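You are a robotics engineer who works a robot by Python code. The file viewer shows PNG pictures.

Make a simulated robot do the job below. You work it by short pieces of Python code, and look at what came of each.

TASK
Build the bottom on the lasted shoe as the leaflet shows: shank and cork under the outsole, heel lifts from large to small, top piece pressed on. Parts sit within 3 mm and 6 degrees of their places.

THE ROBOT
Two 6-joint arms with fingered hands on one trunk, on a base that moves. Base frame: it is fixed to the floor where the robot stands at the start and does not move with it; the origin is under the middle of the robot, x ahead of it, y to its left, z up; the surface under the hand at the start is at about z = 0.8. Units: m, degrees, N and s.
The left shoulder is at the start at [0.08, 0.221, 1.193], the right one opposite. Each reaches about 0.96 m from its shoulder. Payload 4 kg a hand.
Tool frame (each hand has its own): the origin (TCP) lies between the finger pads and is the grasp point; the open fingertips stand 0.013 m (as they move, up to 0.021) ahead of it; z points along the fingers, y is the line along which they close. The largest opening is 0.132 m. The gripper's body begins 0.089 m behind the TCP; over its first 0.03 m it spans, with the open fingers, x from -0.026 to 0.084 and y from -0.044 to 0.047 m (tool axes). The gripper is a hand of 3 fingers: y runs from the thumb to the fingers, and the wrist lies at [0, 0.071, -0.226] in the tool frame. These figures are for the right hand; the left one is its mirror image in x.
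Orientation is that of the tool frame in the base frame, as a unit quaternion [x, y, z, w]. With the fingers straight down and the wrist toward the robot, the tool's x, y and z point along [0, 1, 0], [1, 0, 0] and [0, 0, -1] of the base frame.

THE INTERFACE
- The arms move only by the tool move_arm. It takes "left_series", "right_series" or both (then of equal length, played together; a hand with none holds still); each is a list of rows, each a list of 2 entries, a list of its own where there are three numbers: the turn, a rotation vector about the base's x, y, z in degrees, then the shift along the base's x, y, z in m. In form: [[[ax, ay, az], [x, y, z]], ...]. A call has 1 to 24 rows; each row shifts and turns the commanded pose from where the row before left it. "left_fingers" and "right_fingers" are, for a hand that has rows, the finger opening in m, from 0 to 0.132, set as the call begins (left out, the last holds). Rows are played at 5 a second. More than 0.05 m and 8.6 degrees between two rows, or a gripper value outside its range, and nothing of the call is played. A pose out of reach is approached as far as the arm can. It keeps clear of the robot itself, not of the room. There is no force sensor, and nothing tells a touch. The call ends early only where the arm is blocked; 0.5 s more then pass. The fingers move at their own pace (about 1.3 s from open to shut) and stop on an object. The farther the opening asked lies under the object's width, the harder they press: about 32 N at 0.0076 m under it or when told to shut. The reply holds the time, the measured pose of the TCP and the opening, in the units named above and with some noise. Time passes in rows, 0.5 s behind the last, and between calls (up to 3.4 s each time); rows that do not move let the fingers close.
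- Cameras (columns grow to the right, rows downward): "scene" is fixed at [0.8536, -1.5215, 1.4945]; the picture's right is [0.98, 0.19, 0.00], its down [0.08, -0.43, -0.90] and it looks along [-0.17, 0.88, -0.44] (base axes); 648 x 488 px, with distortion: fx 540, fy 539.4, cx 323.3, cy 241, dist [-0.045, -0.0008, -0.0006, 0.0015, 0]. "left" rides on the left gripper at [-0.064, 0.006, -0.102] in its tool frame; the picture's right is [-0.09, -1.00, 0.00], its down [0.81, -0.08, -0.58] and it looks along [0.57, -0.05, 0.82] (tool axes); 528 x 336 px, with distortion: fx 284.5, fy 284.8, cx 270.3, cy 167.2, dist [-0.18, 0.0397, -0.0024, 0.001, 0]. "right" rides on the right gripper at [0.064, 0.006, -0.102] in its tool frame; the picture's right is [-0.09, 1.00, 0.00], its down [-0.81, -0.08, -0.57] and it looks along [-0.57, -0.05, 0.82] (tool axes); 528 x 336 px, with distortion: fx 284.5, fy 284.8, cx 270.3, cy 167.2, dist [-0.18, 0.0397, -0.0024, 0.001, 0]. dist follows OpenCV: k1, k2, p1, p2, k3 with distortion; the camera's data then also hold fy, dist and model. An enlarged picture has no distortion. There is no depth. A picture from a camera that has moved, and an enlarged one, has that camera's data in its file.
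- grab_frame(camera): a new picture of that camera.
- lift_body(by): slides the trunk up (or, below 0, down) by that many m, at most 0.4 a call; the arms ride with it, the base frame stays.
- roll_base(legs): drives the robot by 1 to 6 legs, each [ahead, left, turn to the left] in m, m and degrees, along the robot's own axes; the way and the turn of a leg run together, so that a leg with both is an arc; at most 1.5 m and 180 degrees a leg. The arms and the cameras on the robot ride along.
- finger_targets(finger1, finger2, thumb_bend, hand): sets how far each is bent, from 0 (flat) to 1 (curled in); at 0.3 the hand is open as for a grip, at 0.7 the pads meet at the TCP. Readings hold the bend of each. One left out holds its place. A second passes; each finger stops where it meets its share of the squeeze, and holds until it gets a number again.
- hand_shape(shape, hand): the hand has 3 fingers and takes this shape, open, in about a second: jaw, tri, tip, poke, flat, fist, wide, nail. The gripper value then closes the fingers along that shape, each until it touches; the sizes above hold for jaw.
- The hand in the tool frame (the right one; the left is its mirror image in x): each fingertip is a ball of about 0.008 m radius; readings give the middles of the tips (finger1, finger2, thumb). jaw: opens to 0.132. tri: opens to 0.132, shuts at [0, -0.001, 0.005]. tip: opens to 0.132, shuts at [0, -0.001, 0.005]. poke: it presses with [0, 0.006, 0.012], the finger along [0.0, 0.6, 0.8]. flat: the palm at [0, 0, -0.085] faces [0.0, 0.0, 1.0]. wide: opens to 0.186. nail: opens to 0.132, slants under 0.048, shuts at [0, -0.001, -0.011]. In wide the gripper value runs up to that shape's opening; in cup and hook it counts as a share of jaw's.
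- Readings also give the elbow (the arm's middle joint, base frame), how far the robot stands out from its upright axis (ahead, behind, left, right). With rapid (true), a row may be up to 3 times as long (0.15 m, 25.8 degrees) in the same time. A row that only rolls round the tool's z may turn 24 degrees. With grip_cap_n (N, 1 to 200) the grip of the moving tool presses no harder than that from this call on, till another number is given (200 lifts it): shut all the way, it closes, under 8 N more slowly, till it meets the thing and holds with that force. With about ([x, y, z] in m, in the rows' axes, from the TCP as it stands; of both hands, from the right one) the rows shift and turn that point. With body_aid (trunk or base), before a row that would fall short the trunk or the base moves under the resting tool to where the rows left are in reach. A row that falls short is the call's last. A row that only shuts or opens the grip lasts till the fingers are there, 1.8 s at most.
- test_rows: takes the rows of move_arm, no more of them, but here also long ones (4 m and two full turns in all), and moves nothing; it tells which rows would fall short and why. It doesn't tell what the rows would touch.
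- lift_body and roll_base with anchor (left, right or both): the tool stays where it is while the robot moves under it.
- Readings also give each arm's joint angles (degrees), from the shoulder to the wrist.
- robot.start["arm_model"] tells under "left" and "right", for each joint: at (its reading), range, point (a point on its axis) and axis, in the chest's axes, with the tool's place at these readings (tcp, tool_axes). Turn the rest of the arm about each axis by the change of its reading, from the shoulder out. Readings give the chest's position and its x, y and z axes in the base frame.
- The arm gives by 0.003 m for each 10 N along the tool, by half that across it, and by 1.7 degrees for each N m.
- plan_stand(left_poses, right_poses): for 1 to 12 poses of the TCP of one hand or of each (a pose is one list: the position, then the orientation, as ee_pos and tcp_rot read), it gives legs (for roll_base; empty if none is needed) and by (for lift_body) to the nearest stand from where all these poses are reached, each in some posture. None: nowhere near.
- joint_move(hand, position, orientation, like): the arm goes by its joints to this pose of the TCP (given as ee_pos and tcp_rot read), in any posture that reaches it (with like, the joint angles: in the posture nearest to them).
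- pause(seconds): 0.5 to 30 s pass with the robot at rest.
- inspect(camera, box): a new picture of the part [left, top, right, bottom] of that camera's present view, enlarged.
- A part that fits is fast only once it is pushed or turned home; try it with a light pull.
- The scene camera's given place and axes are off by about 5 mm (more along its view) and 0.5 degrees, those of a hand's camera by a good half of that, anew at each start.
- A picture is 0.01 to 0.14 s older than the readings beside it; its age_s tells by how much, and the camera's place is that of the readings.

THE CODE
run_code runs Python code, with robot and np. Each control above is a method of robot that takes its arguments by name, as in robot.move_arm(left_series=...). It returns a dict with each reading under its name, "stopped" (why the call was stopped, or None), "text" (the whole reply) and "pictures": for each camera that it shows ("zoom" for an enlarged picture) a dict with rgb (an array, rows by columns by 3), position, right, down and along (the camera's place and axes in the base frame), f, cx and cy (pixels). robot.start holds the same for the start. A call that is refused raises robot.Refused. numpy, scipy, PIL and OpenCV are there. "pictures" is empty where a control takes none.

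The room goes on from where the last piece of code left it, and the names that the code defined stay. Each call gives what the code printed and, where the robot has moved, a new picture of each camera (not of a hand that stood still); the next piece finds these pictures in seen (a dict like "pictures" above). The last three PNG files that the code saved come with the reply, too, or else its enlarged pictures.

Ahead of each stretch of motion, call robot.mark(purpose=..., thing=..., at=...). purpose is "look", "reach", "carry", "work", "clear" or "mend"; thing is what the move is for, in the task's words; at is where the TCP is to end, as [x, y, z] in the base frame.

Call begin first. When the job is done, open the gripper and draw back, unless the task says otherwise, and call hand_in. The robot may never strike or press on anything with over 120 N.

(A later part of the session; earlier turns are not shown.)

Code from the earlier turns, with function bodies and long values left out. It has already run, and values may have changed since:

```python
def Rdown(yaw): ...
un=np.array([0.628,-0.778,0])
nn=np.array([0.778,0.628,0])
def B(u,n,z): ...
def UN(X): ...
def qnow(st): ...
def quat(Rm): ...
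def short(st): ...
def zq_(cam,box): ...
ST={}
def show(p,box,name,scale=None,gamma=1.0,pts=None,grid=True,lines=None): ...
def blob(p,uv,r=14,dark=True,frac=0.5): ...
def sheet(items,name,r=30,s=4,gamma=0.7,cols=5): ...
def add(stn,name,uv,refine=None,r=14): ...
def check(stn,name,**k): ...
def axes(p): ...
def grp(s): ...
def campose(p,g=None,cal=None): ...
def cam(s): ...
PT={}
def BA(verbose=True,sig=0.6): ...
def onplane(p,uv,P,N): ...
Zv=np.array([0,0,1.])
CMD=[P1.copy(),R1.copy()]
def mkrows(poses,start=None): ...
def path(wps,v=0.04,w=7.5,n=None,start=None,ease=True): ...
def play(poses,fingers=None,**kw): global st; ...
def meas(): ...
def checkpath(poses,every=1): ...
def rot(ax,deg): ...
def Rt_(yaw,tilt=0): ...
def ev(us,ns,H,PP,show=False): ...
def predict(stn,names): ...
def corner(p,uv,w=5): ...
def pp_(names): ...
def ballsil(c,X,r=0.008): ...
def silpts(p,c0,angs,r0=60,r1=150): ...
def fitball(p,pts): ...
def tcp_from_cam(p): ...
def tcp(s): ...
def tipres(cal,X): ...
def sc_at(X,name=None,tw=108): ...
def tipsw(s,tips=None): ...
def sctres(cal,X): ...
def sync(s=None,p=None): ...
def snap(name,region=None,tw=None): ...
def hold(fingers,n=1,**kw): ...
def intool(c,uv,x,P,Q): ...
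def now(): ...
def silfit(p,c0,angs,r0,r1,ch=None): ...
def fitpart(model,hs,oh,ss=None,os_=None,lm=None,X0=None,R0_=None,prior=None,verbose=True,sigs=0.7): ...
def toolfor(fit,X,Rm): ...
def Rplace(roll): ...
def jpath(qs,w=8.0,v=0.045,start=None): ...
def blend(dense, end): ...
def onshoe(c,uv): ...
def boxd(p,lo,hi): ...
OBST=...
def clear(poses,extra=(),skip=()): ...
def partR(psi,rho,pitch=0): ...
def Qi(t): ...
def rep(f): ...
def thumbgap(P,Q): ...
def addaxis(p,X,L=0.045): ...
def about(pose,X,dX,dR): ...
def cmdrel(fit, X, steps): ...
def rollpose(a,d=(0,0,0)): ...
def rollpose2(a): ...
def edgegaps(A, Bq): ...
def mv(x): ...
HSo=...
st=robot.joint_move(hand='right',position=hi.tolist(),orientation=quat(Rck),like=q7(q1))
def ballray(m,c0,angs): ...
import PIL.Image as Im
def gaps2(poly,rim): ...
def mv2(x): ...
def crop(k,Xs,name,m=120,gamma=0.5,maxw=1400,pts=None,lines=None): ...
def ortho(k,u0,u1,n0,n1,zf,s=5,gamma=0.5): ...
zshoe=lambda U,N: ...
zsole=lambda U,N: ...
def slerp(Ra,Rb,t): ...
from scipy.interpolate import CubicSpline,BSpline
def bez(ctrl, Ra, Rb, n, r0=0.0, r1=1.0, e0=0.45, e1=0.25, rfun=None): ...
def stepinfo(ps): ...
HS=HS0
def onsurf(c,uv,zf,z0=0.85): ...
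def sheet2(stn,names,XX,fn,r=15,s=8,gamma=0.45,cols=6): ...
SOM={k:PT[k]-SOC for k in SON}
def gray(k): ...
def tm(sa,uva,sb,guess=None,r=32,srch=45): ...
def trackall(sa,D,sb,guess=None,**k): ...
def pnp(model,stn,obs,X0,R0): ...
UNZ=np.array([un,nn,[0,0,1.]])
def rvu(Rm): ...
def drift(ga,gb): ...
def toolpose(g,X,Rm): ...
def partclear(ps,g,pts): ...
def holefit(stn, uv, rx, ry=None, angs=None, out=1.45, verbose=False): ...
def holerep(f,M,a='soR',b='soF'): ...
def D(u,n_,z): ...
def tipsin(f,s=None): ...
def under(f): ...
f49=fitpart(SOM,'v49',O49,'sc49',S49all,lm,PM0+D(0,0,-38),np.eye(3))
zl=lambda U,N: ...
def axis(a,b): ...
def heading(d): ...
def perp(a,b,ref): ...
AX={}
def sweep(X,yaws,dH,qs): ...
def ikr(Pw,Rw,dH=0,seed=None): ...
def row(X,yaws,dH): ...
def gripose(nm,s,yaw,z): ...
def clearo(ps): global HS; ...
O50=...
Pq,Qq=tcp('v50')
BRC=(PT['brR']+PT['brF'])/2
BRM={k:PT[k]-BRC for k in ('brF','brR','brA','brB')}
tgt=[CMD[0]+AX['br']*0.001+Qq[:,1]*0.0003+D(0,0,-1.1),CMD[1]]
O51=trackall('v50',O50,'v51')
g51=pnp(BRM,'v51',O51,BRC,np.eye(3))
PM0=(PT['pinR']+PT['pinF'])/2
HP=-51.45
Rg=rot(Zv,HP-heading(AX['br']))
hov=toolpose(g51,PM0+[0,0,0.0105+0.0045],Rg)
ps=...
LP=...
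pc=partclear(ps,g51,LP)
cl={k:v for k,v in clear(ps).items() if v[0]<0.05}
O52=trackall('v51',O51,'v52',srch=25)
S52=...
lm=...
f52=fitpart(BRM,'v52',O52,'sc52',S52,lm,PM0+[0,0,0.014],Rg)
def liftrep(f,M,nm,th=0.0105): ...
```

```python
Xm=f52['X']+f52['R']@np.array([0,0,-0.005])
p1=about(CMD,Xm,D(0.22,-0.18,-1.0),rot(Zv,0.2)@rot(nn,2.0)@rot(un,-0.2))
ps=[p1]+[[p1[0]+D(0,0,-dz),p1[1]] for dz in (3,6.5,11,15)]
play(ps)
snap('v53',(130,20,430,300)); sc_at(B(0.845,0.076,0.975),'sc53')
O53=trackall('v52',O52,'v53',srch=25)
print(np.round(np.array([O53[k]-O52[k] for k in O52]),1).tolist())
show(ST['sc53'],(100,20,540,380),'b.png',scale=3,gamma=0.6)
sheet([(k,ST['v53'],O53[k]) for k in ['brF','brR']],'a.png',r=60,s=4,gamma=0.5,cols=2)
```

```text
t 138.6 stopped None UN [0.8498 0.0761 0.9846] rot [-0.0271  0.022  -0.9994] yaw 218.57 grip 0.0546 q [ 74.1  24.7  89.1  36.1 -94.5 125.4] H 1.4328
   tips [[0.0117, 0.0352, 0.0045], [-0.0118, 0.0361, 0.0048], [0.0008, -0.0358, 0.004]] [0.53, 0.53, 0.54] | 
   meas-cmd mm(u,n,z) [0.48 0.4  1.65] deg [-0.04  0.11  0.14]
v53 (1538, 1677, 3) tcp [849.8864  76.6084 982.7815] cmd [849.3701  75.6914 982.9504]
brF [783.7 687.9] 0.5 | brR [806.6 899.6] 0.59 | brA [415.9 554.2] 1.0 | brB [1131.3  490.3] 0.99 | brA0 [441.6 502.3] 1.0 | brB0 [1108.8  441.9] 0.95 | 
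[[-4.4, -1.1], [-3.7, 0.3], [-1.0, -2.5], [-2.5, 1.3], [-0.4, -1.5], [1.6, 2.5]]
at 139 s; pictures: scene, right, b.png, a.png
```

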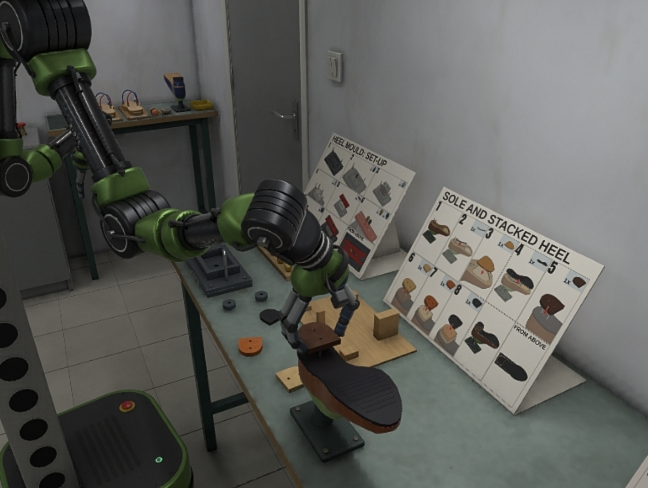

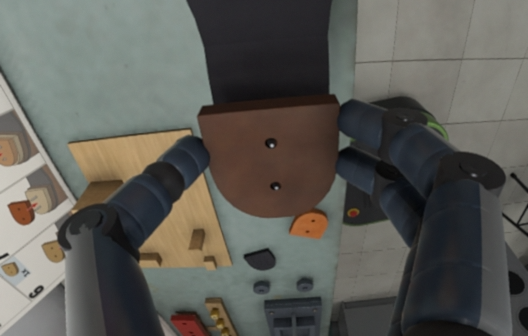

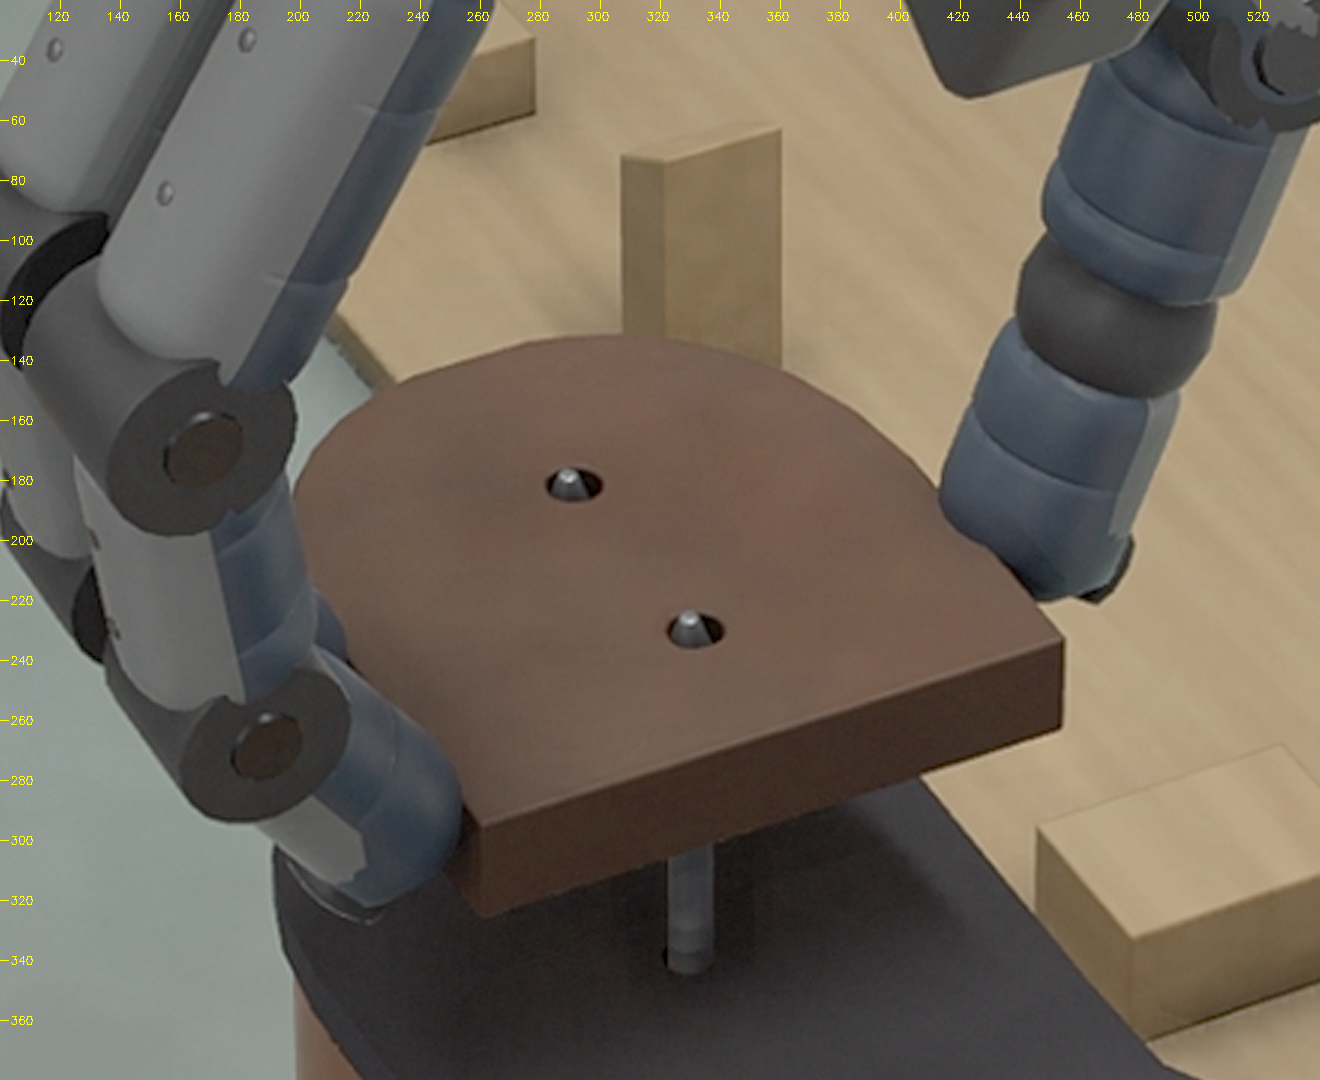

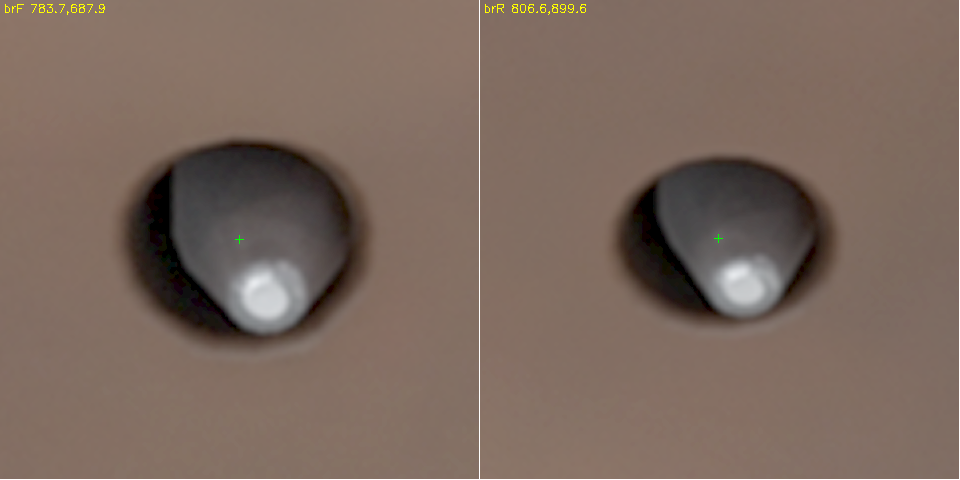

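```python
O53['brF']=holefit('v53',(785.6,689),31,26,verbose=True);O53['brR']=holefit('v53',(808.5,899.5),27.7,21,verbose=True);del O53['brB']
S53=dict(brF=holefit('sc53',(332,230),9.8,6,verbose=True),brR=holefit('sc53',(291.3,181.7),9.6,5.7,verbose=True),brA=(454.7,232.7),brB=(260.7,295))
for k in ('brA','brB'): BRM[k+'0']=BRM[k]-[0,0,0.0101]
lm=dict(pinF=(790.2,702.5),pinR=(812.9,911.6))
g=predict('v53',['orR','orF']);lm.update(orR=holefit('v53',g['orR'],9,6.3),orF=holefit('v53',g['orF'],8.5,5.6))
f53=fitpart(BRM,'v53',O53,'sc53',S53,lm,PM0+[0,0,-0.001],Rg)
liftrep(f53,BRM,'br',0.010)
print('cmd',np.round(UN(CMD[0])*1000,2))
```

```text
v53 [785.39 688.39  31.33  26.27  -0.  ] 60 0.34
v53 [808.14 900.07  27.63  21.1    0.01] 60 0.1
sc53 [331.51 230.44   9.97   5.78   0.05] 60 0.08
sc53 [291.19 181.8    9.75   5.7    0.02] 60 0.05
part [840.88  75.95 979.75] +- [0.1  0.2  0.23] rot(roll u,pitch n,yaw) [-0.27  0.82 31.51] +- [0.3  0.3  0.18]
tcp [849.49  75.81 983.33] corr [-0.87 -0.19  0.54] [-0.02 -0.1  -0.01] res {'hbrF': [1.0, 0.9], 'hbrR': [0.9, 0.8], 'hbrA': [-0.1, 0.0], 'hbrA0': [-1.0, 0.2], 'hbrB0': [0.0, 0.1], 'lpinF': [-0.4, -0.5], 'lpinR': [-0.1, -1.1], 'lorR': [-0.2, -0.1], 'lorF': [-0.0, -0.1], 'sbrF': [0.6, 0.4], 'sbrR': [0.5, 0.7], 'sbrA': [0.6, 0.6], 'sbrB': [-0.4, -0.1]}
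brR top - pin [ 0.59  0.29 -0.78]  bottom - pin [  0.46   0.21 -10.78]
brF top - pin [ 0.68  0.22 -1.01]  bottom - pin [  0.56   0.14 -11.01]
attitude error (about u,n,z) [-0.47  0.71  0.07]
cmd [849.37  75.69 982.95]
at 139 s; pictures: none, as the robot has not moved
```

```python
Xm=f53['X']+f53['R']@np.array([0,0,-0.005])
p1=about(CMD,Xm,D(-0.55,-0.25,-2.5),rot(nn,-0.6)@rot(un,0.4))
ps=[p1]+[[p1[0]+D(0,0,-dz),p1[1]] for dz in (6,13,19,22.5,24.0)]
play(ps)
snap('v54',(130,20,430,300)); sc_at(B(0.845,0.076,0.965),'sc54')
O54=trackall('v53',{k:O53[k] for k in ('brA','brA0','brB0')},'v54',srch=25)
print(np.round(np.array([O54[k]-O53[k] for k in O54]),1).tolist())
show(ST['sc54'],(100,60,540,420),'b.png',scale=3,gamma=0.6)
Im.fromarray((255*(ST['v54']['rgb']/255.)**0.7).astype(np.uint8)).save('a.png')
```

```text
t 140.1 stopped None UN [0.8498 0.0754 0.9569] rot [-0.0163  0.0123 -0.9998] yaw 218.56 grip 0.0546 q [ 74.   23.1  87.   35.8 -91.  122.9] H 1.4328
   tips [[0.0117, 0.0352, 0.0045], [-0.0118, 0.0361, 0.0048], [0.0008, -0.0358, 0.004]] [0.54, 0.53, 0.54] | 
   meas-cmd mm(u,n,z) [ 1.05 -0.01  0.36] deg [-0.31 -0.11  0.14]
v54 (1538, 1677, 3) tcp [848.93    76.1706 957.9344] cmd [848.734   75.3843 956.5379]
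brA [415.6 556.7] 1.0 | brA0 [461.5 479.2] 0.76 | brB0 [1129.2  425.1] 0.59 | 
[[-0.3, 2.5], [19.8, -23.1], [20.4, -16.9]]
at 140 s; pictures: scene, right, b.png, a.png
```

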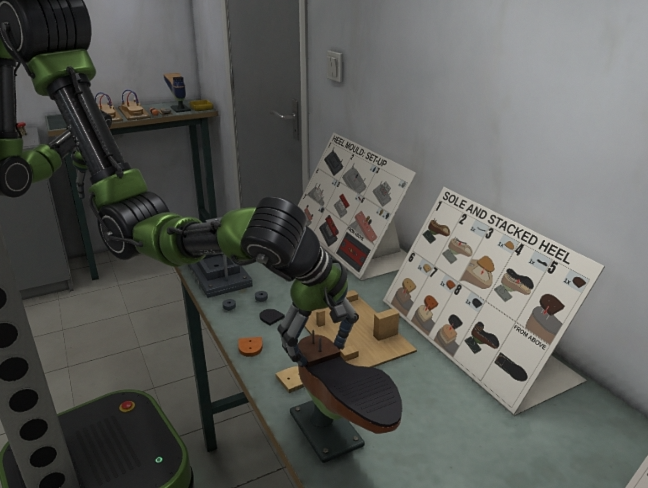

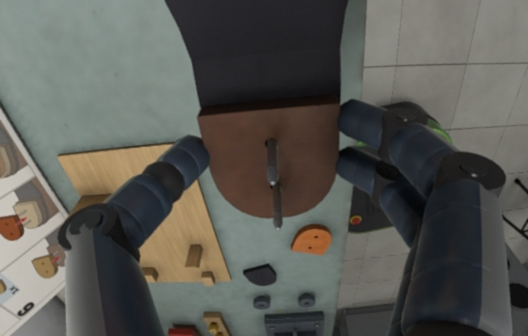

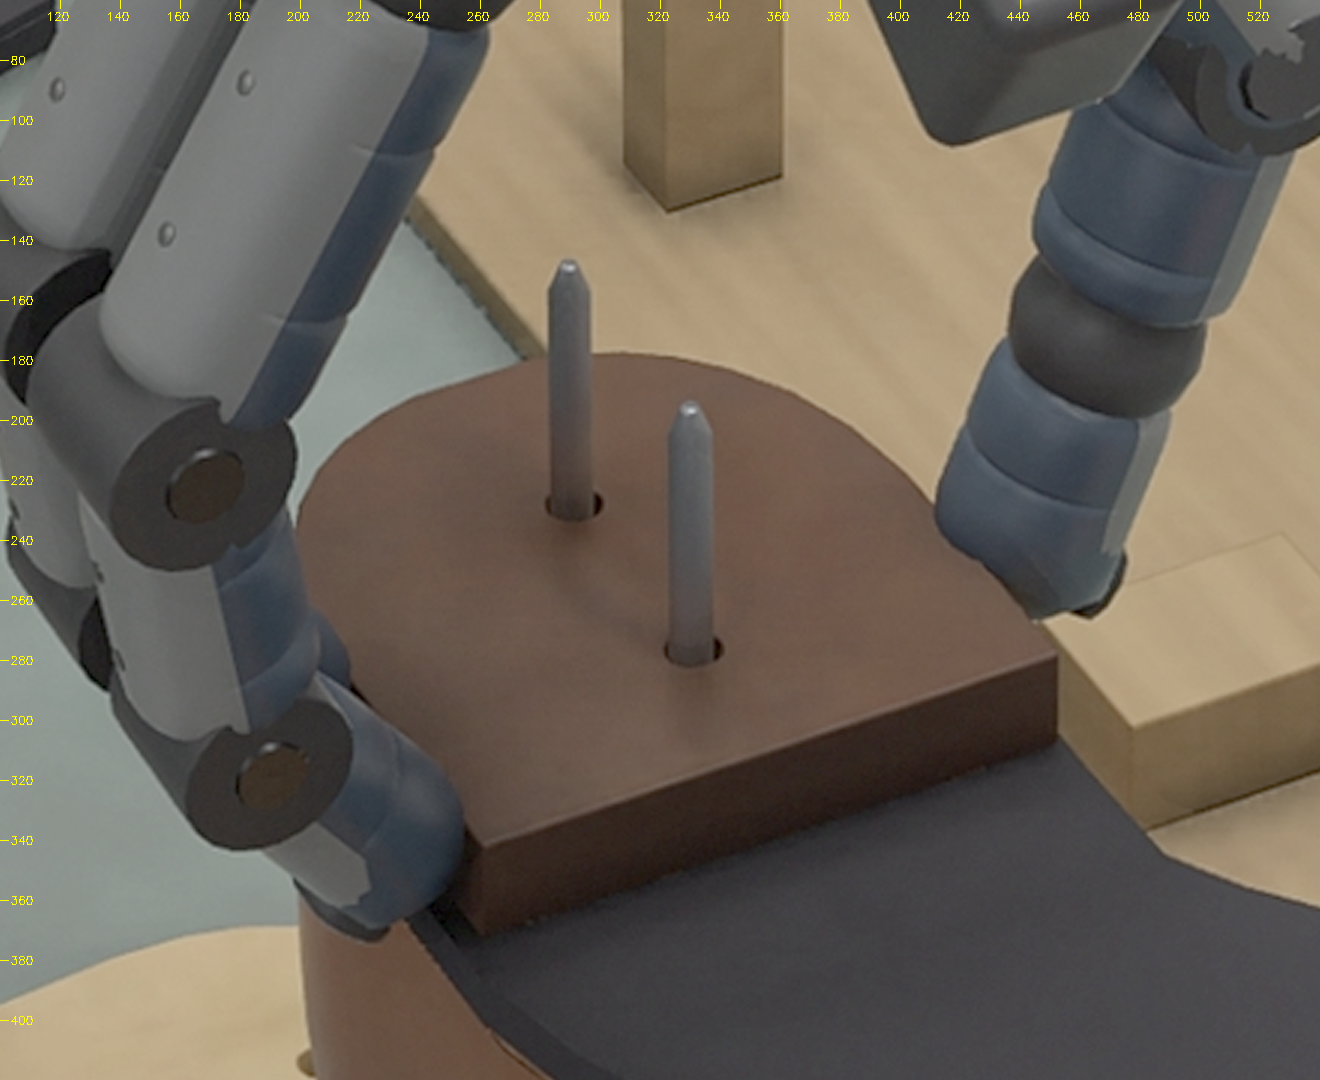

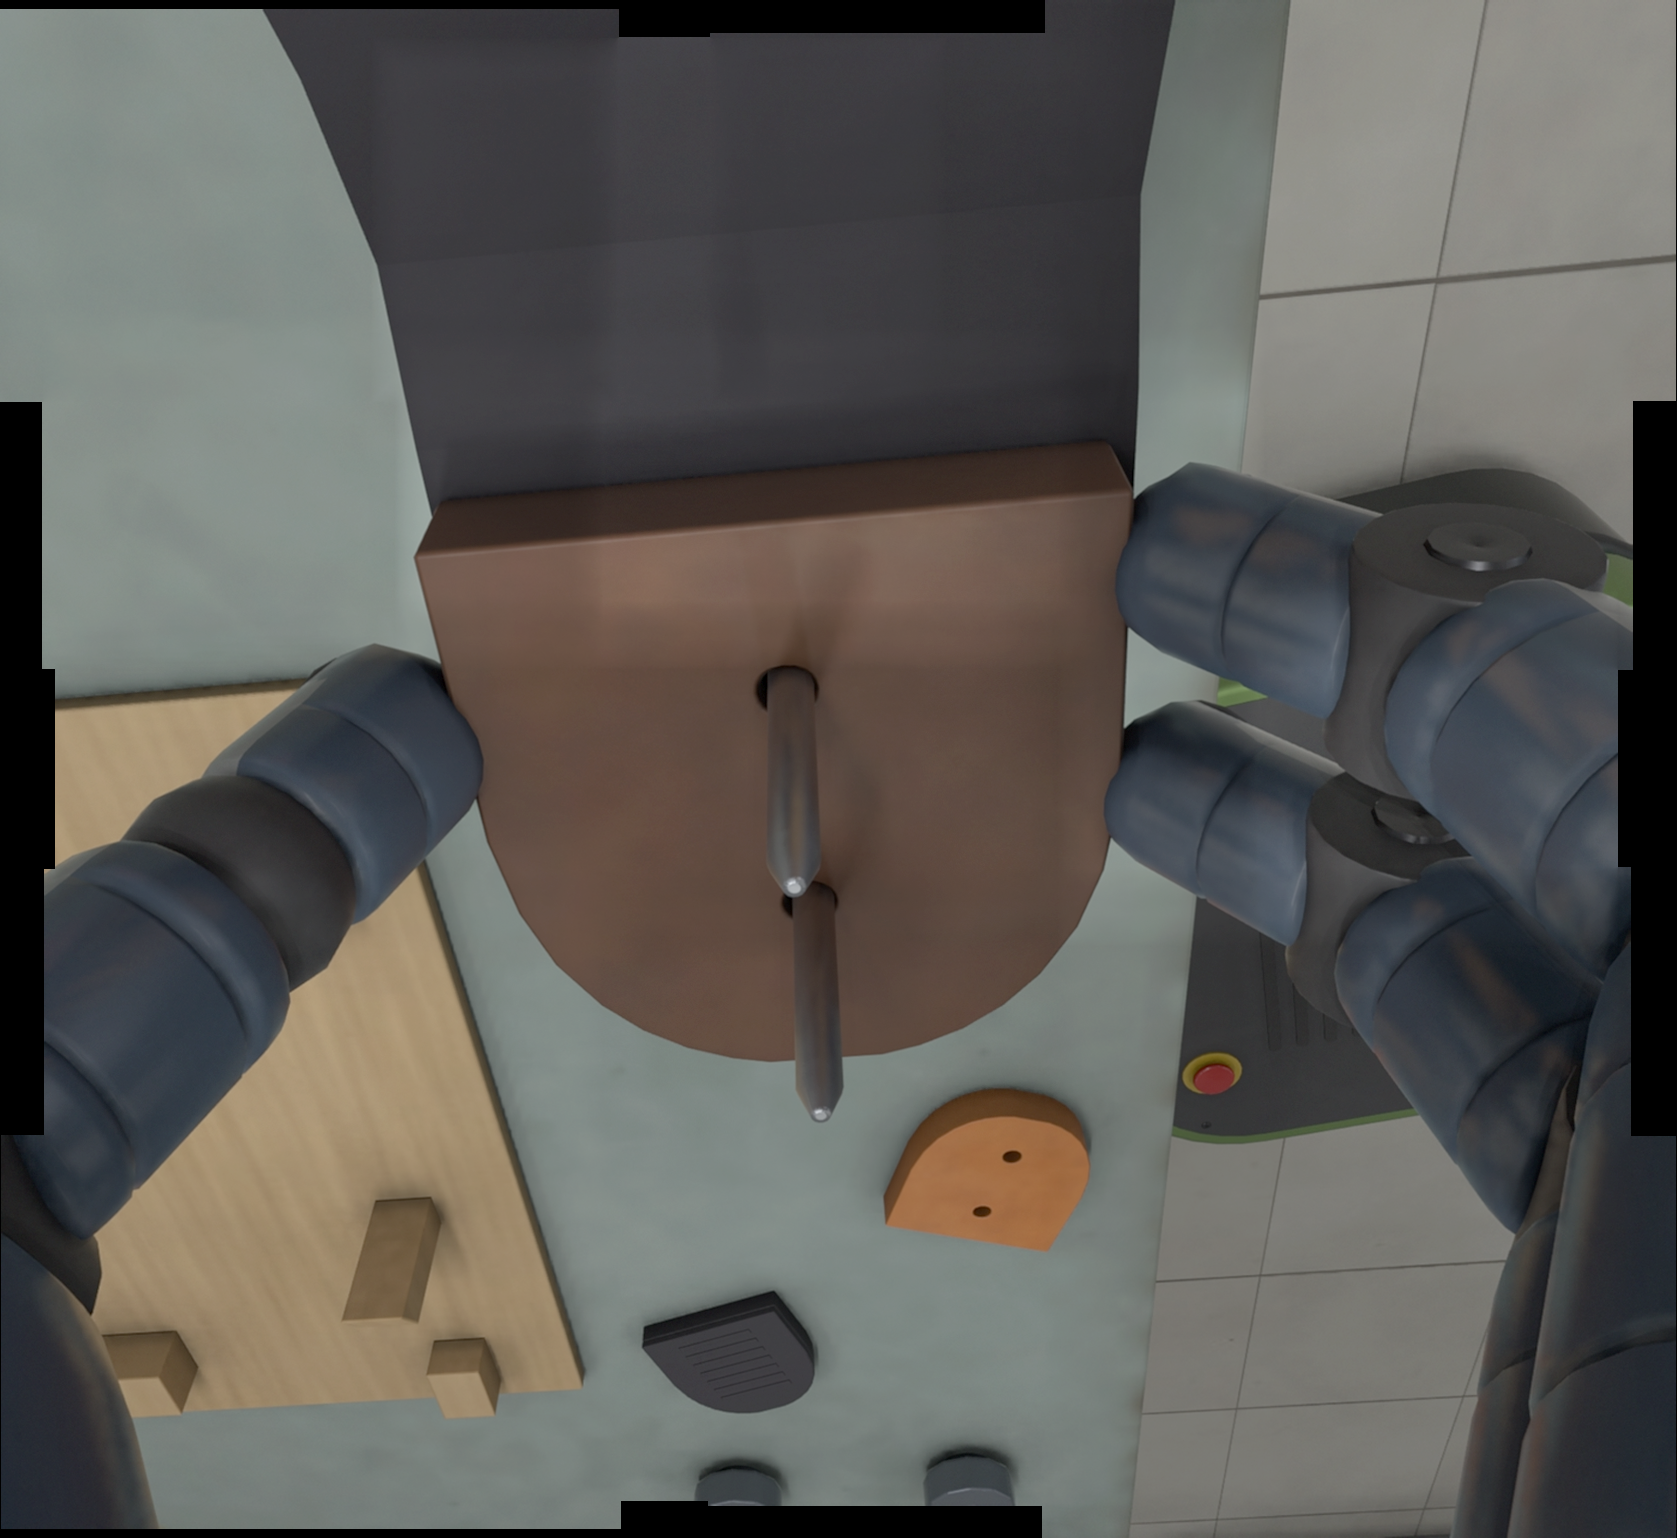

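```python
robot.mark(purpose="clear",thing="largest heel lift (brown)",at=[float(x) for x in np.round(CMD[0]+[0,0,0.115],4)])
hold(0.067,grip_cap_n=200)
H0=st['chest position'][2]
st=robot.lift_body(by=0.115)
print(st['text'][:300]);short(st)
print('dH',st['chest position'][2]-H0)
snap('v55'); sc_at(B(0.845,0.076,0.965),'sc55')
Im.fromarray((255*(ST['v55']['rgb']/255.)**0.7).astype(np.uint8)).resize((1638,1040),Im.LANCZOS).save('a.png')
show(ST['sc55'],(100,60,540,420),'b.png',scale=3,gamma=0.6)
```

```text
t 141.2 stopped None UN [0.8483 0.0749 0.9564] rot [-0.0163  0.0123 -0.9998] yaw 218.56 grip 0.0665 q [ 73.9  22.9  87.1  35.8 -90.9 122.9] H 1.4328
   tips [[0.0118, 0.0408, 0.0049], [-0.012, 0.0412, 0.0054], [0.0005, -0.0422, 0.0042]] [0.5, 0.5, 0.5] | 
   meas-cmd mm(u,n,z) [-0.39 -0.52 -0.14] deg [-0.31 -0.11  0.14]
clock: 143.2
left_ee_pos: [-0.1516, -0.0757, 1.0175]
left_tcp_rot: [0.347, 0.905, 0.225, -0.105]
left_grip_width: 0.1321
left_shape: jaw
left_bend: [0.3, 0.3, 0.3]
left_fingertips: [[-0.0117, 0.0738, 0.0051], [0.0124, 0.0741, 0.0045], [0.0003, -0.0748, 0.004]]
left_joint angles: [33.0, -22.8, 0.0, 1
t 143.2 stopped None UN [0.8486 0.0755 1.0706] rot [-0.0172  0.0149 -0.9997] yaw 218.56 grip 0.0666 q [ 74.   23.1  87.   35.8 -91.  122.9] H 1.5457
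   tips [[0.0118, 0.0408, 0.0049], [-0.012, 0.0412, 0.0054], [0.0005, -0.0422, 0.0042]] [0.5, 0.5, 0.5] | 
dH 0.1129
v55 (2080, 3276, 3) tcp [ 849.3731   76.5787 1070.2871] cmd [848.734   75.3843 956.5379]
at 143 s; pictures: scene, right, left, a.png, b.png
```

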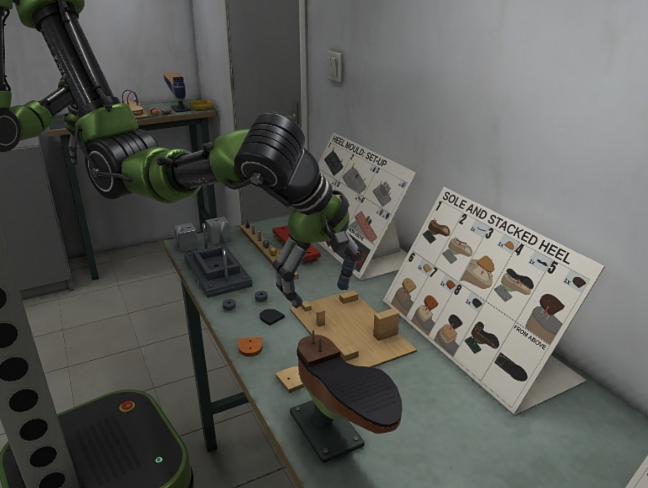

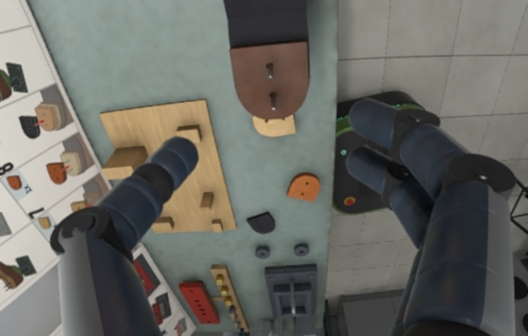

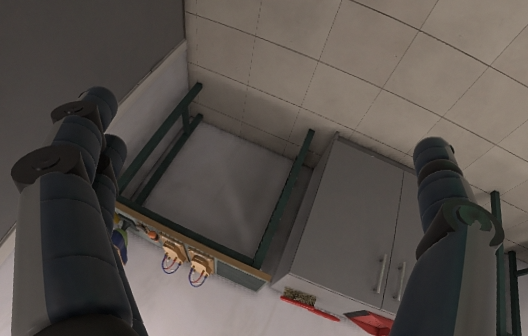

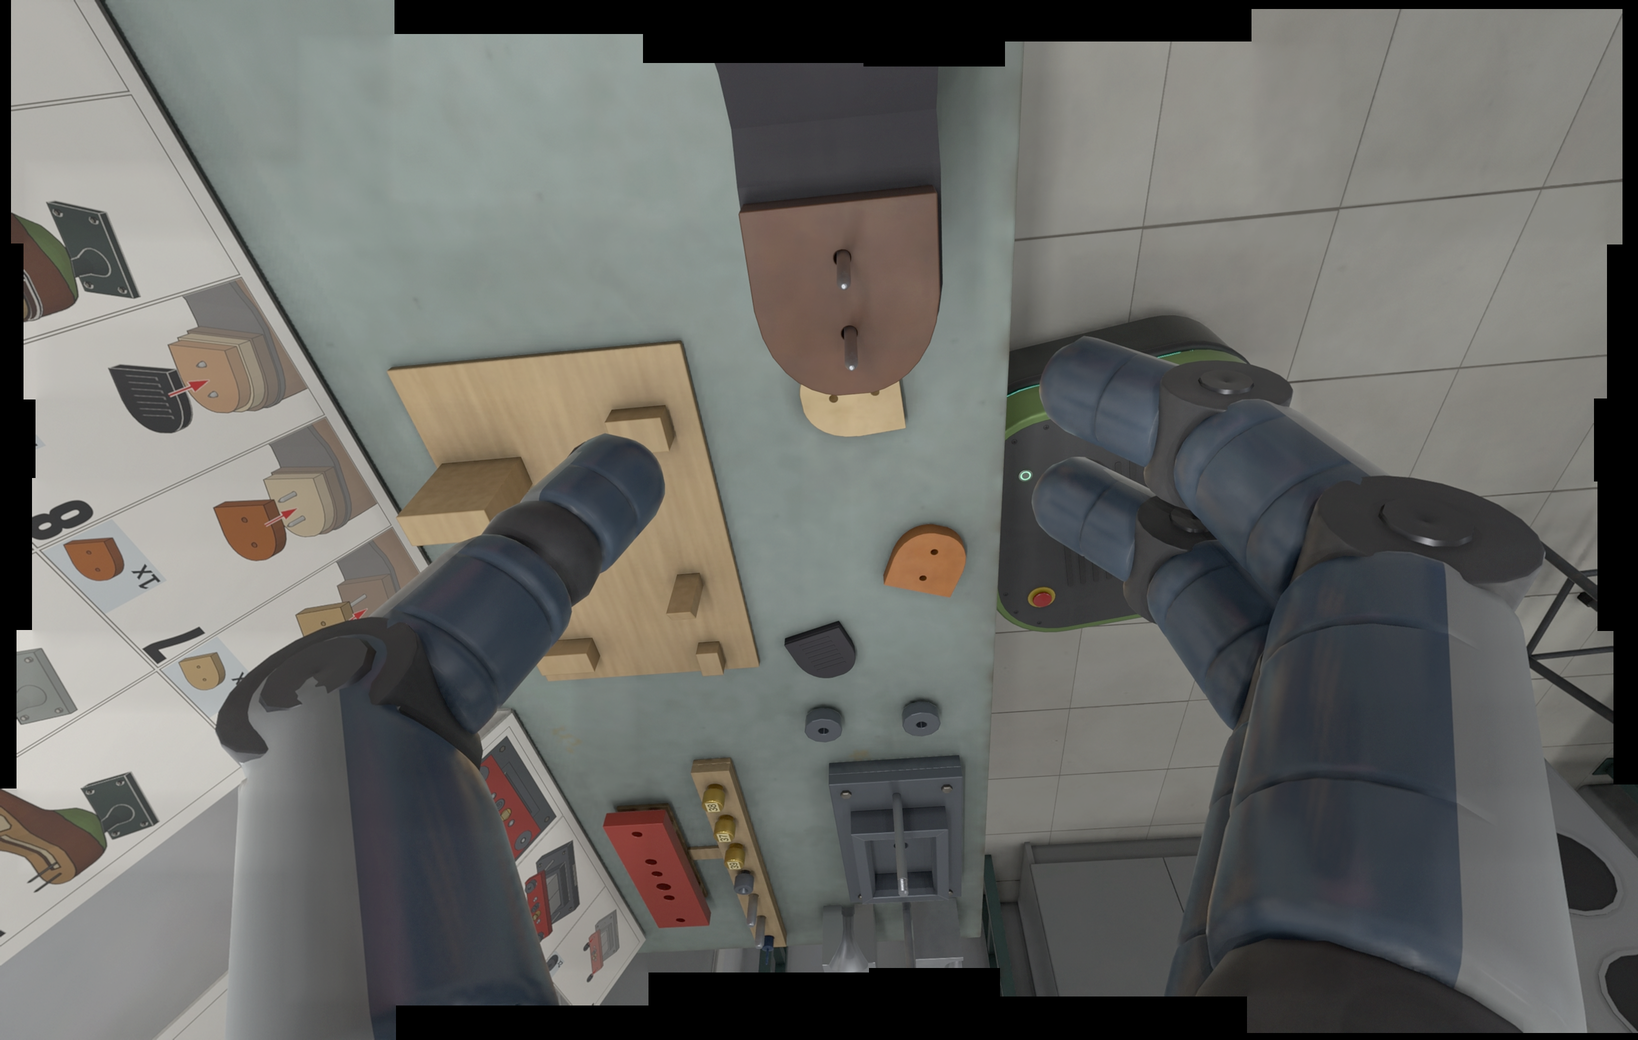

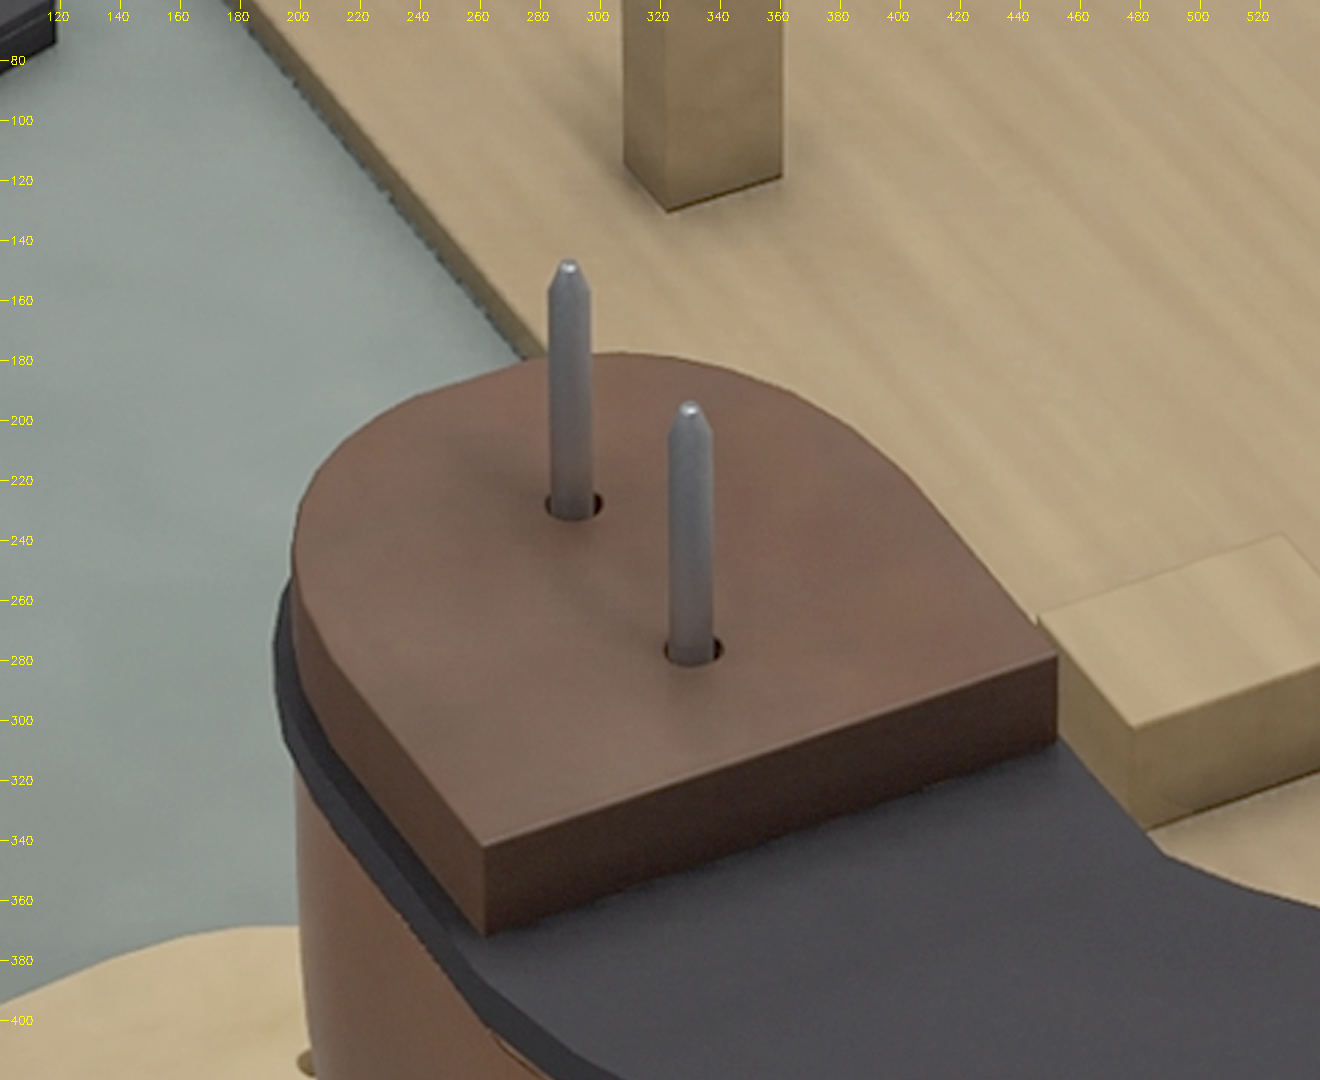

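```python
CMD[0]=CMD[0]+np.array([0,0,0.1142])
O54=dict(brA=(415.6,556.7),brB=(1131.5,491.5),brA0=(441.5,501),brB0=(1108.5,441),brF=holefit('v54',(787,691),31,26,angs=np.r_[150:390:6],verbose=True))
S54=dict(brF=(331.3,276.5),brR=(291.3,227.8),brA=(452.5,278.5),brB=(261.3,342),brB0=(262,372))
lm=dict(pinF=(794,885.5),pinR=(821,1113.5),orR=holefit('v54',(1012,1156.5),9.5,6.2),orF=holefit('v54',(982,1211.5),9,5.5),S595a=(377,265),S595b=(1141,195))
f54=fitpart(BRM,'v54',O54,'sc54',S54,lm,PM0+[0,0,-0.027],Rg)
liftrep(f54,BRM,'br',0.010)
for k in ('brA','brB'): PT['S'+k]=f54['X']+f54['R']@BRM[k];print(np.round(UN(PT['S'+k])*1000,1))
OBST['heel']=((0.800,0.043,0.8),(0.885,0.108,0.955));del OBST['tan']
OBST['orange']=((0.570,0.017,0.8),(0.630,0.074,0.8105));OBST['top']=((0.492,0.099,0.8),(0.548,0.152,0.808))
# tan outline
zl=lambda U,N: 0*U+810.1
Im.fromarray(ortho('v3',698,772,45,120,zl,s=12,gamma=0.7)).save('a.png')
print(HS)
SH=np.array(st['chest position']);print(np.round(UN(SH)*1000), np.round(UN(np.array(st['right_elbow']))*1000))
```

```text
v54 [786.66 689.78  32.82  26.37   0.01] 40 0.21
part [839.84  76.07 953.65] +- [0.07 0.11 0.18] rot(roll u,pitch n,yaw) [-0.61  0.22 31.78] +- [0.29 0.33 0.17]
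tcp [848.41  75.97 957.21] corr [-0.48  0.28 -0.72] [-0.06  0.01 -0.07] res {'hbrA': [-0.2, -1.3], 'hbrB': [0.9, -0.7], 'hbrA0': [-0.7, 2.5], 'hbrB0': [0.7, 0.7], 'hbrF': [-0.4, 0.1], 'lpinF': [-0.5, -0.2], 'lpinR': [-0.6, -0.6], 'lorR': [-0.1, -0.2], 'lorF': [0.1, -0.1], 'lS595a': [1.2, -1.4], 'lS595b': [-0.4, 0.9], 'sbrF': [0.3, 0.4], 'sbrR': [0.2, 0.7], 'sbrA': [0.6, 0.2], 'sbrB': [0.0, -0.4], 'sbrB0': [-0.5, 0.3]}
brR top - pin [ -0.45   0.36 -27.02]  bottom - pin [ -0.46   0.25 -37.02]
brF top - pin [ -0.36   0.4  -26.97]  bottom - pin [ -0.36   0.29 -36.97]
attitude error (about u,n,z) [-0.63  0.05  0.35]
[867.4 104.8 953.3]
[867.4  47.2 954. ]
[((0, -0.009, 0.004), 0.011), ((0, -0.016, -0.008), 0.01), ((0, -0.023, -0.02), 0.01), ((0, -0.031, -0.035), 0.011), ((0, -0.04, -0.05), 0.013), ((0, -0.035, -0.07), 0.013), ((0, -0.03, -0.09), 0.013), ((0, 0, -0.125), 0.048), ((0.068, 0.006, -0.112), 0.026), ((0, 0.035, -0.175), 0.045), ((0, 0.071, -0.226), 0.06), ((0.012, 0.008, 0.005), 0.01), ((0.012, 0.026, -0.007), 0.01), ((0.012, 0.04, -0.038), 0.013), ((0.012, 0.028, -0.09), 0.012), ((-0.012, 0.008, 0.005), 0.01), ((-0.012, 0.026, -0.007), 0.01), ((-0.012, 0.04, -0.038), 0.013), ((-0.012, 0.028, -0.09), 0.012)]
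[ 182. -329. 1546.] [ 548. -137. 1215.]
at 143 s; pictures: a.png
```

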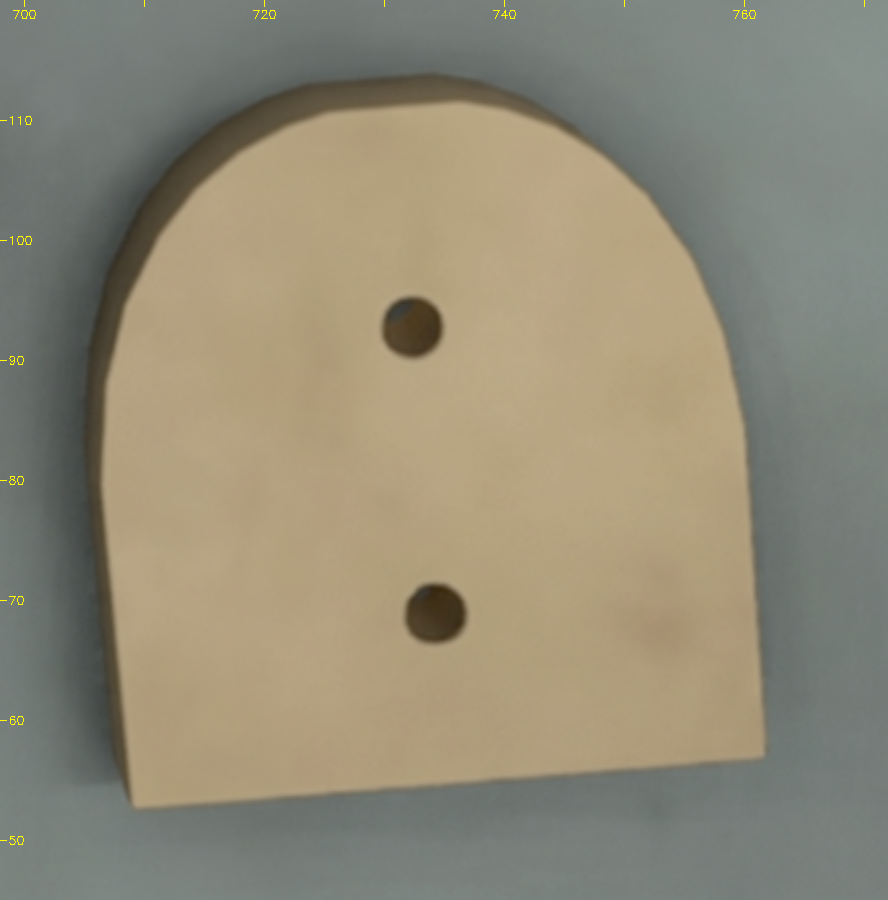

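```python
def yawof(Rm): return (heading(Rm[:,1])-170)%360+170
def turnpath(ctrl,R0,yaw1,n,lean=0,yc=345,yw=95,wy=None,e0=0.45,e1=0.35,R1=None,wp=None):
    y0=yawof(R0);res0=R0@Rdown(y0).T;res1=np.eye(3) if R1 is None else R1@Rdown(yaw1).T
    pos=[p_[0] for p_ in bez(ctrl,np.eye(3),np.eye(3),n,e0=e0,e1=e1)] if wp is None else wp
    wy=np.ones(n) if wy is None else np.array(wy,float);a=np.cumsum(wy)/wy.sum();out=[]
    for p_,x in zip(pos,a):
        y=y0+(yaw1-y0)*x
        d=p_-B(0.385,-0.215,0);d[2]=0;d/=np.linalg.norm(d)
        t=np.clip((y-yc)/yw,-1,1);lam=lean*np.cos(t*np.pi/2)**2*min(1,(1-x)*6,x*6)
        out.append([p_,rot(np.cross(d,Zv),lam)@slerp(res0,res1,x)@Rdown(y)])
    return out
def jtab(ps):
    q=np.array(st['right_joint angles'],float)
    q=qnow(st) if qnow.__code__.co_argcount else qnow()
    for i,(p_,r_) in enumerate(ps):
        q,e=ikr(p_,r_,0,q);print(i,np.round(UN(p_)*1000).astype(int),round(yawof(r_)),'lean %.1f'%np.degrees(np.arccos(-r_[2,2])),np.round(q).astype(int),'' if e<1e-4 else 'X %.3f'%e)
def clearall(ps,lim=0.04):
    global HS
    h=HS;HS=list(HSo)+[x for x in h if x[0][2]<-0.06]
    try: return {k:v for k,v in clear(ps).items() if v[0]<lim}
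    finally: HS=h
ytan=heading(AX['tan'])+180+360
Gtan=gripose('tan',0.0105,ytan,0.8134)
hovt=Gtan[0]+[0,0,0.022]
wy=[0.6]+[1]*22+[0.55]
ps=turnpath([CMD[0],B(0.76,0.078,1.02),B(0.675,0.085,0.93),B(0.70,0.083,0.86),hovt],CMD[1],ytan,24,lean=0,wy=wy)
jtab(ps);print(max(s[1] for s in stepinfo(ps)));print(clearall(ps))
```

```text
0 [ 843   76 1068] 223 lean 1.2 [ 74  23  87  37 -93 119] 
1 [ 834   76 1062] 231 lean 1.2 [ 74  23  86  39 -97 113] 
2 [ 821   76 1054] 239 lean 1.1 [  73   22   85   41 -100  106] 
3 [ 809   77 1047] 247 lean 1.1 [  72   22   84   42 -104  100] 
4 [ 797   77 1039] 255 lean 1.0 [  72   22   83   42 -108   94] 
5 [ 786   78 1030] 263 lean 0.9 [  71   21   82   42 -111   88] 
6 [ 774   78 1022] 271 lean 0.9 [  70   21   81   41 -115   81] 
7 [ 763   79 1013] 279 lean 0.8 [  68   20   81   39 -115   75] X 0.058
8 [ 752   79 1003] 287 lean 0.8 [  67   18   81   37 -115   68] X 0.115
9 [742  80 993] 295 lean 0.7 [  65   17   80   34 -115   61] X 0.165
10 [732  81 983] 303 lean 0.7 [  63   16   80   30 -115   54] X 0.206
11 [723  81 972] 311 lean 0.6 [  62   15   78   26 -115   46] X 0.236
12 [715  82 960] 319 lean 0.6 [  60   15   76   22 -115   37] X 0.255
13 [708  82 947] 327 lean 0.5 [  59   15   74   17 -115   29] X 0.260
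14 [702  83 934] 335 lean 0.5 [  57   16   70   12 -115   20] X 0.251
15 [698  83 920] 343 lean 0.4 [  56   18   64    7 -115   11] X 0.223
16 [696  83 906] 351 lean 0.4 [  55   21   58    1 -115    2] X 0.177
17 [697  83 892] 359 lean 0.3 [  54   23   55   -4 -115   -6] X 0.114
18 [700  83 878] 367 lean 0.2 [  54   23   54   -9 -115  -14] X 0.039
19 [706  83 865] 375 lean 0.2 [  53   23   51  -14 -113  -21] 
20 [714  83 853] 383 lean 0.1 [  53   25   47  -18 -108  -28] 
21 [722  83 844] 391 lean 0.1 [  52   26   44  -22 -103  -34] 
22 [729  82 838] 399 lean 0.0 [ 52  26  42 -26 -99 -40] 
23 [733  82 835] 404 lean 0.0 [ 52  26  41 -28 -96 -43] 
8.0
{'bench': (0.019, 23, (-0.012, 0.042, 0.005)), 'heel': (0.019, 23, (0, 0, -0.125)), 'pins': (0.022, 7, (0.012, 0.042, 0.005))}
at 143 s; pictures: none, as the robot has not moved
```

```python
def bezw(ctrl,w):
    ctrl=np.array(ctrl);k=min(3,len(ctrl)-1)
    t=np.r_[np.zeros(k),np.linspace(0,1,len(ctrl)-k+1),np.ones(k)]
    Pp=BSpline(t,ctrl,k)(np.linspace(0,1,2001));L=np.r_[0,np.cumsum(np.linalg.norm(np.diff(Pp,axis=0),axis=1))]
    a=np.cumsum(w)/np.sum(w)
    return [np.array([np.interp(x*L[-1],L,Pp[:,j]) for j in range(3)]) for x in a]
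w=np.interp(np.arange(24),[0,2,7,14,23],[0.6,1.35,1.35,0.6,0.25])
wp=bezw([CMD[0],B(0.77,0.078,1.035),B(0.69,0.085,0.95),B(0.695,0.083,0.86),hovt],w)
for lean in (6,9):
    ps=turnpath(None,CMD[1],ytan,24,lean=lean,yc=318,yw=85,wy=wy,wp=wp)
    print('lean',lean,max(s[1] for s in stepinfo(ps)),max(s[0] for s in stepinfo(ps)));print(clearall(ps))
jtab(ps)
rows=mkrows(ps);rows=rows[0] if isinstance(rows,tuple) else rows
print(robot.test_rows(right_series=rows)['text'][:600])
```

```text
lean 6 8.1 21.5
{'bench': (0.019, 23, (-0.012, 0.042, 0.005)), 'heel': (0.019, 23, (0, 0, -0.125)), 'pins': (0.032, 5, (0.012, 0.042, 0.005))}
lean 9 8.1 21.5
{'bench': (0.019, 23, (-0.012, 0.042, 0.005)), 'heel': (0.019, 23, (0, 0, -0.125)), 'pins': (0.032, 5, (0.012, 0.042, 0.005))}
0 [ 840   76 1067] 223 lean 1.2 [ 74  22  87  37 -93 119] 
1 [ 826   76 1060] 231 lean 1.2 [ 73  22  87  39 -97 113] 
2 [ 807   77 1049] 239 lean 1.0 [  72   20   87   41 -100  107] 
3 [ 789   78 1038] 247 lean 0.7 [  71   19   88   42 -103  101] 
4 [ 772   79 1025] 255 lean 0.9 [  70   17   88   42 -106   94] 
5 [ 756   80 1011] 263 lean 1.9 [  69   15   88   42 -108   87] 
6 [741  81 996] 271 lean 3.2 [  68   14   87   41 -110   79] 
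7 [728  82 979] 279 lean 4.5 [  66   13   86   39 -111   71] 
8 [717  82 962] 287 lean 5.8 [  65   12   85   36 -112   63] 
9 [710  83 945] 295 lean 7.0 [  64   11   83   33 -113   55] 
10 [704  83 930] 303 lean 7.9 [  63   11   81   29 -113   47] 
11 [701  83 916] 311 lean 8.4 [  62   12   78   25 -114   38] 
12 [700  83 903] 319 lean 8.6 [  60   13   75   21 -114   31] 
13 [700  83 892] 327 lean 8.4 [  59   14   71   16 -114   23] 
14 [701  83 882] 335 lean 7.8 [  58   15   68   11 -114   15] 
15 [703  83 873] 343 lean 6.9 [  57   17   64    6 -113    8] 
16 [706  83 866] 351 lean 5.8 [  56   19   59    1 -113    1] 
17 [710  83 859] 359 lean 4.5 [  55   21   55   -4 -111   -7] 
18 [714  83 853] 367 lean 3.2 [  55   23   51   -9 -109  -14] 
19 [718  83 848] 375 lean 1.9 [  54   25   46  -14 -107  -20] 
20 [722  83 844] 383 lean 0.7 [  53   26   43  -18 -104  -27] 
21 [726  82 840] 391 lean 0.1 [  53   27   41  -23 -101  -33] 
22 [730  82 838] 399 lean 0.0 [ 52  26  42 -26 -99 -40] 
23 [733  82 835] 404 lean 0.0 [ 52  26  41 -28 -96 -43] 
every row is in reach
right fingertips at the last pose, as now bent (base frame): [[0.667, -0.706, 0.831], [0.684, -0.723, 0.831], [0.615, -0.772, 0.832]]
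at 143 s; pictures: scene
```

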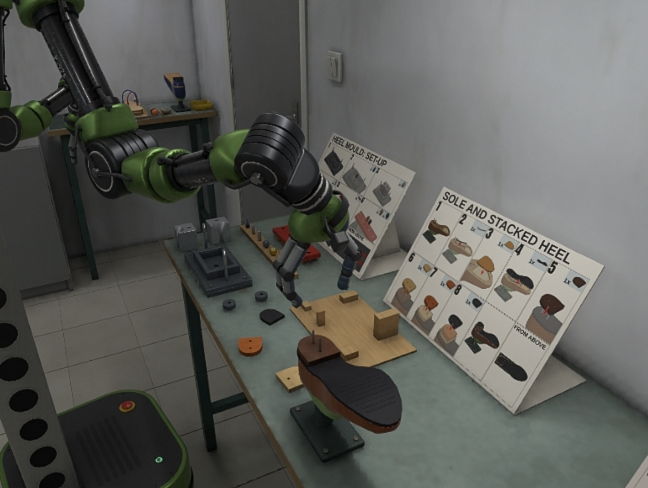

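```python
ps=turnpath(None,CMD[1],ytan,24,lean=12.5,yc=320,yw=88,wy=wy,wp=wp)
print(max(s[1] for s in stepinfo(ps)),clearall(ps))
mx=0;q=qnow(st) if qnow.__code__.co_argcount else qnow()
for p_,r_ in ps:
    q,e=ikr(p_,r_,0,q);mx=max(mx,abs(q[4]));assert e<1e-4
print('max J6',mx)
robot.mark(purpose="reach",thing="middle heel lift (tan)",at=[float(x) for x in np.round(Gtan[0],4)])
play(ps)
snap('v56',(130,20,430,250)); sc_at(B(0.735,0.08,0.82),'sc56')
Im.fromarray((255*(ST['v56']['rgb']/255.)**0.7).astype(np.uint8)).save('a.png')
show(ST['sc56'],(0,0,648,488),'b.png',scale=2,gamma=0.6)
```

```text
8.2 {'bench': (0.019, 23, (-0.012, 0.042, 0.005)), 'heel': (0.019, 23, (0, 0, -0.125)), 'pins': (0.032, 5, (0.012, 0.042, 0.005))}
max J6 111.81390590383741
t 148.4 stopped None UN [0.7333 0.0828 0.835 ] rot [-0.0063  0.0005 -1.    ] yaw 43.84 grip 0.0666 q [ 52.1  26.2  41.6 -28.6 -96.5 -43.8] H 1.5464
   tips [[0.0118, 0.0408, 0.0049], [-0.012, 0.0412, 0.0054], [0.0005, -0.0422, 0.0042]] [0.5, 0.5, 0.5] | 
   meas-cmd mm(u,n,z) [ 0.35  0.49 -0.4 ] deg [-0.26  0.25  0.28]
v56 (1250, 1676, 3) tcp [733.1809  83.0821 835.0315] cmd [732.9601  82.2914 835.4   ]
at 148 s; pictures: scene, right, a.png, b.png
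```

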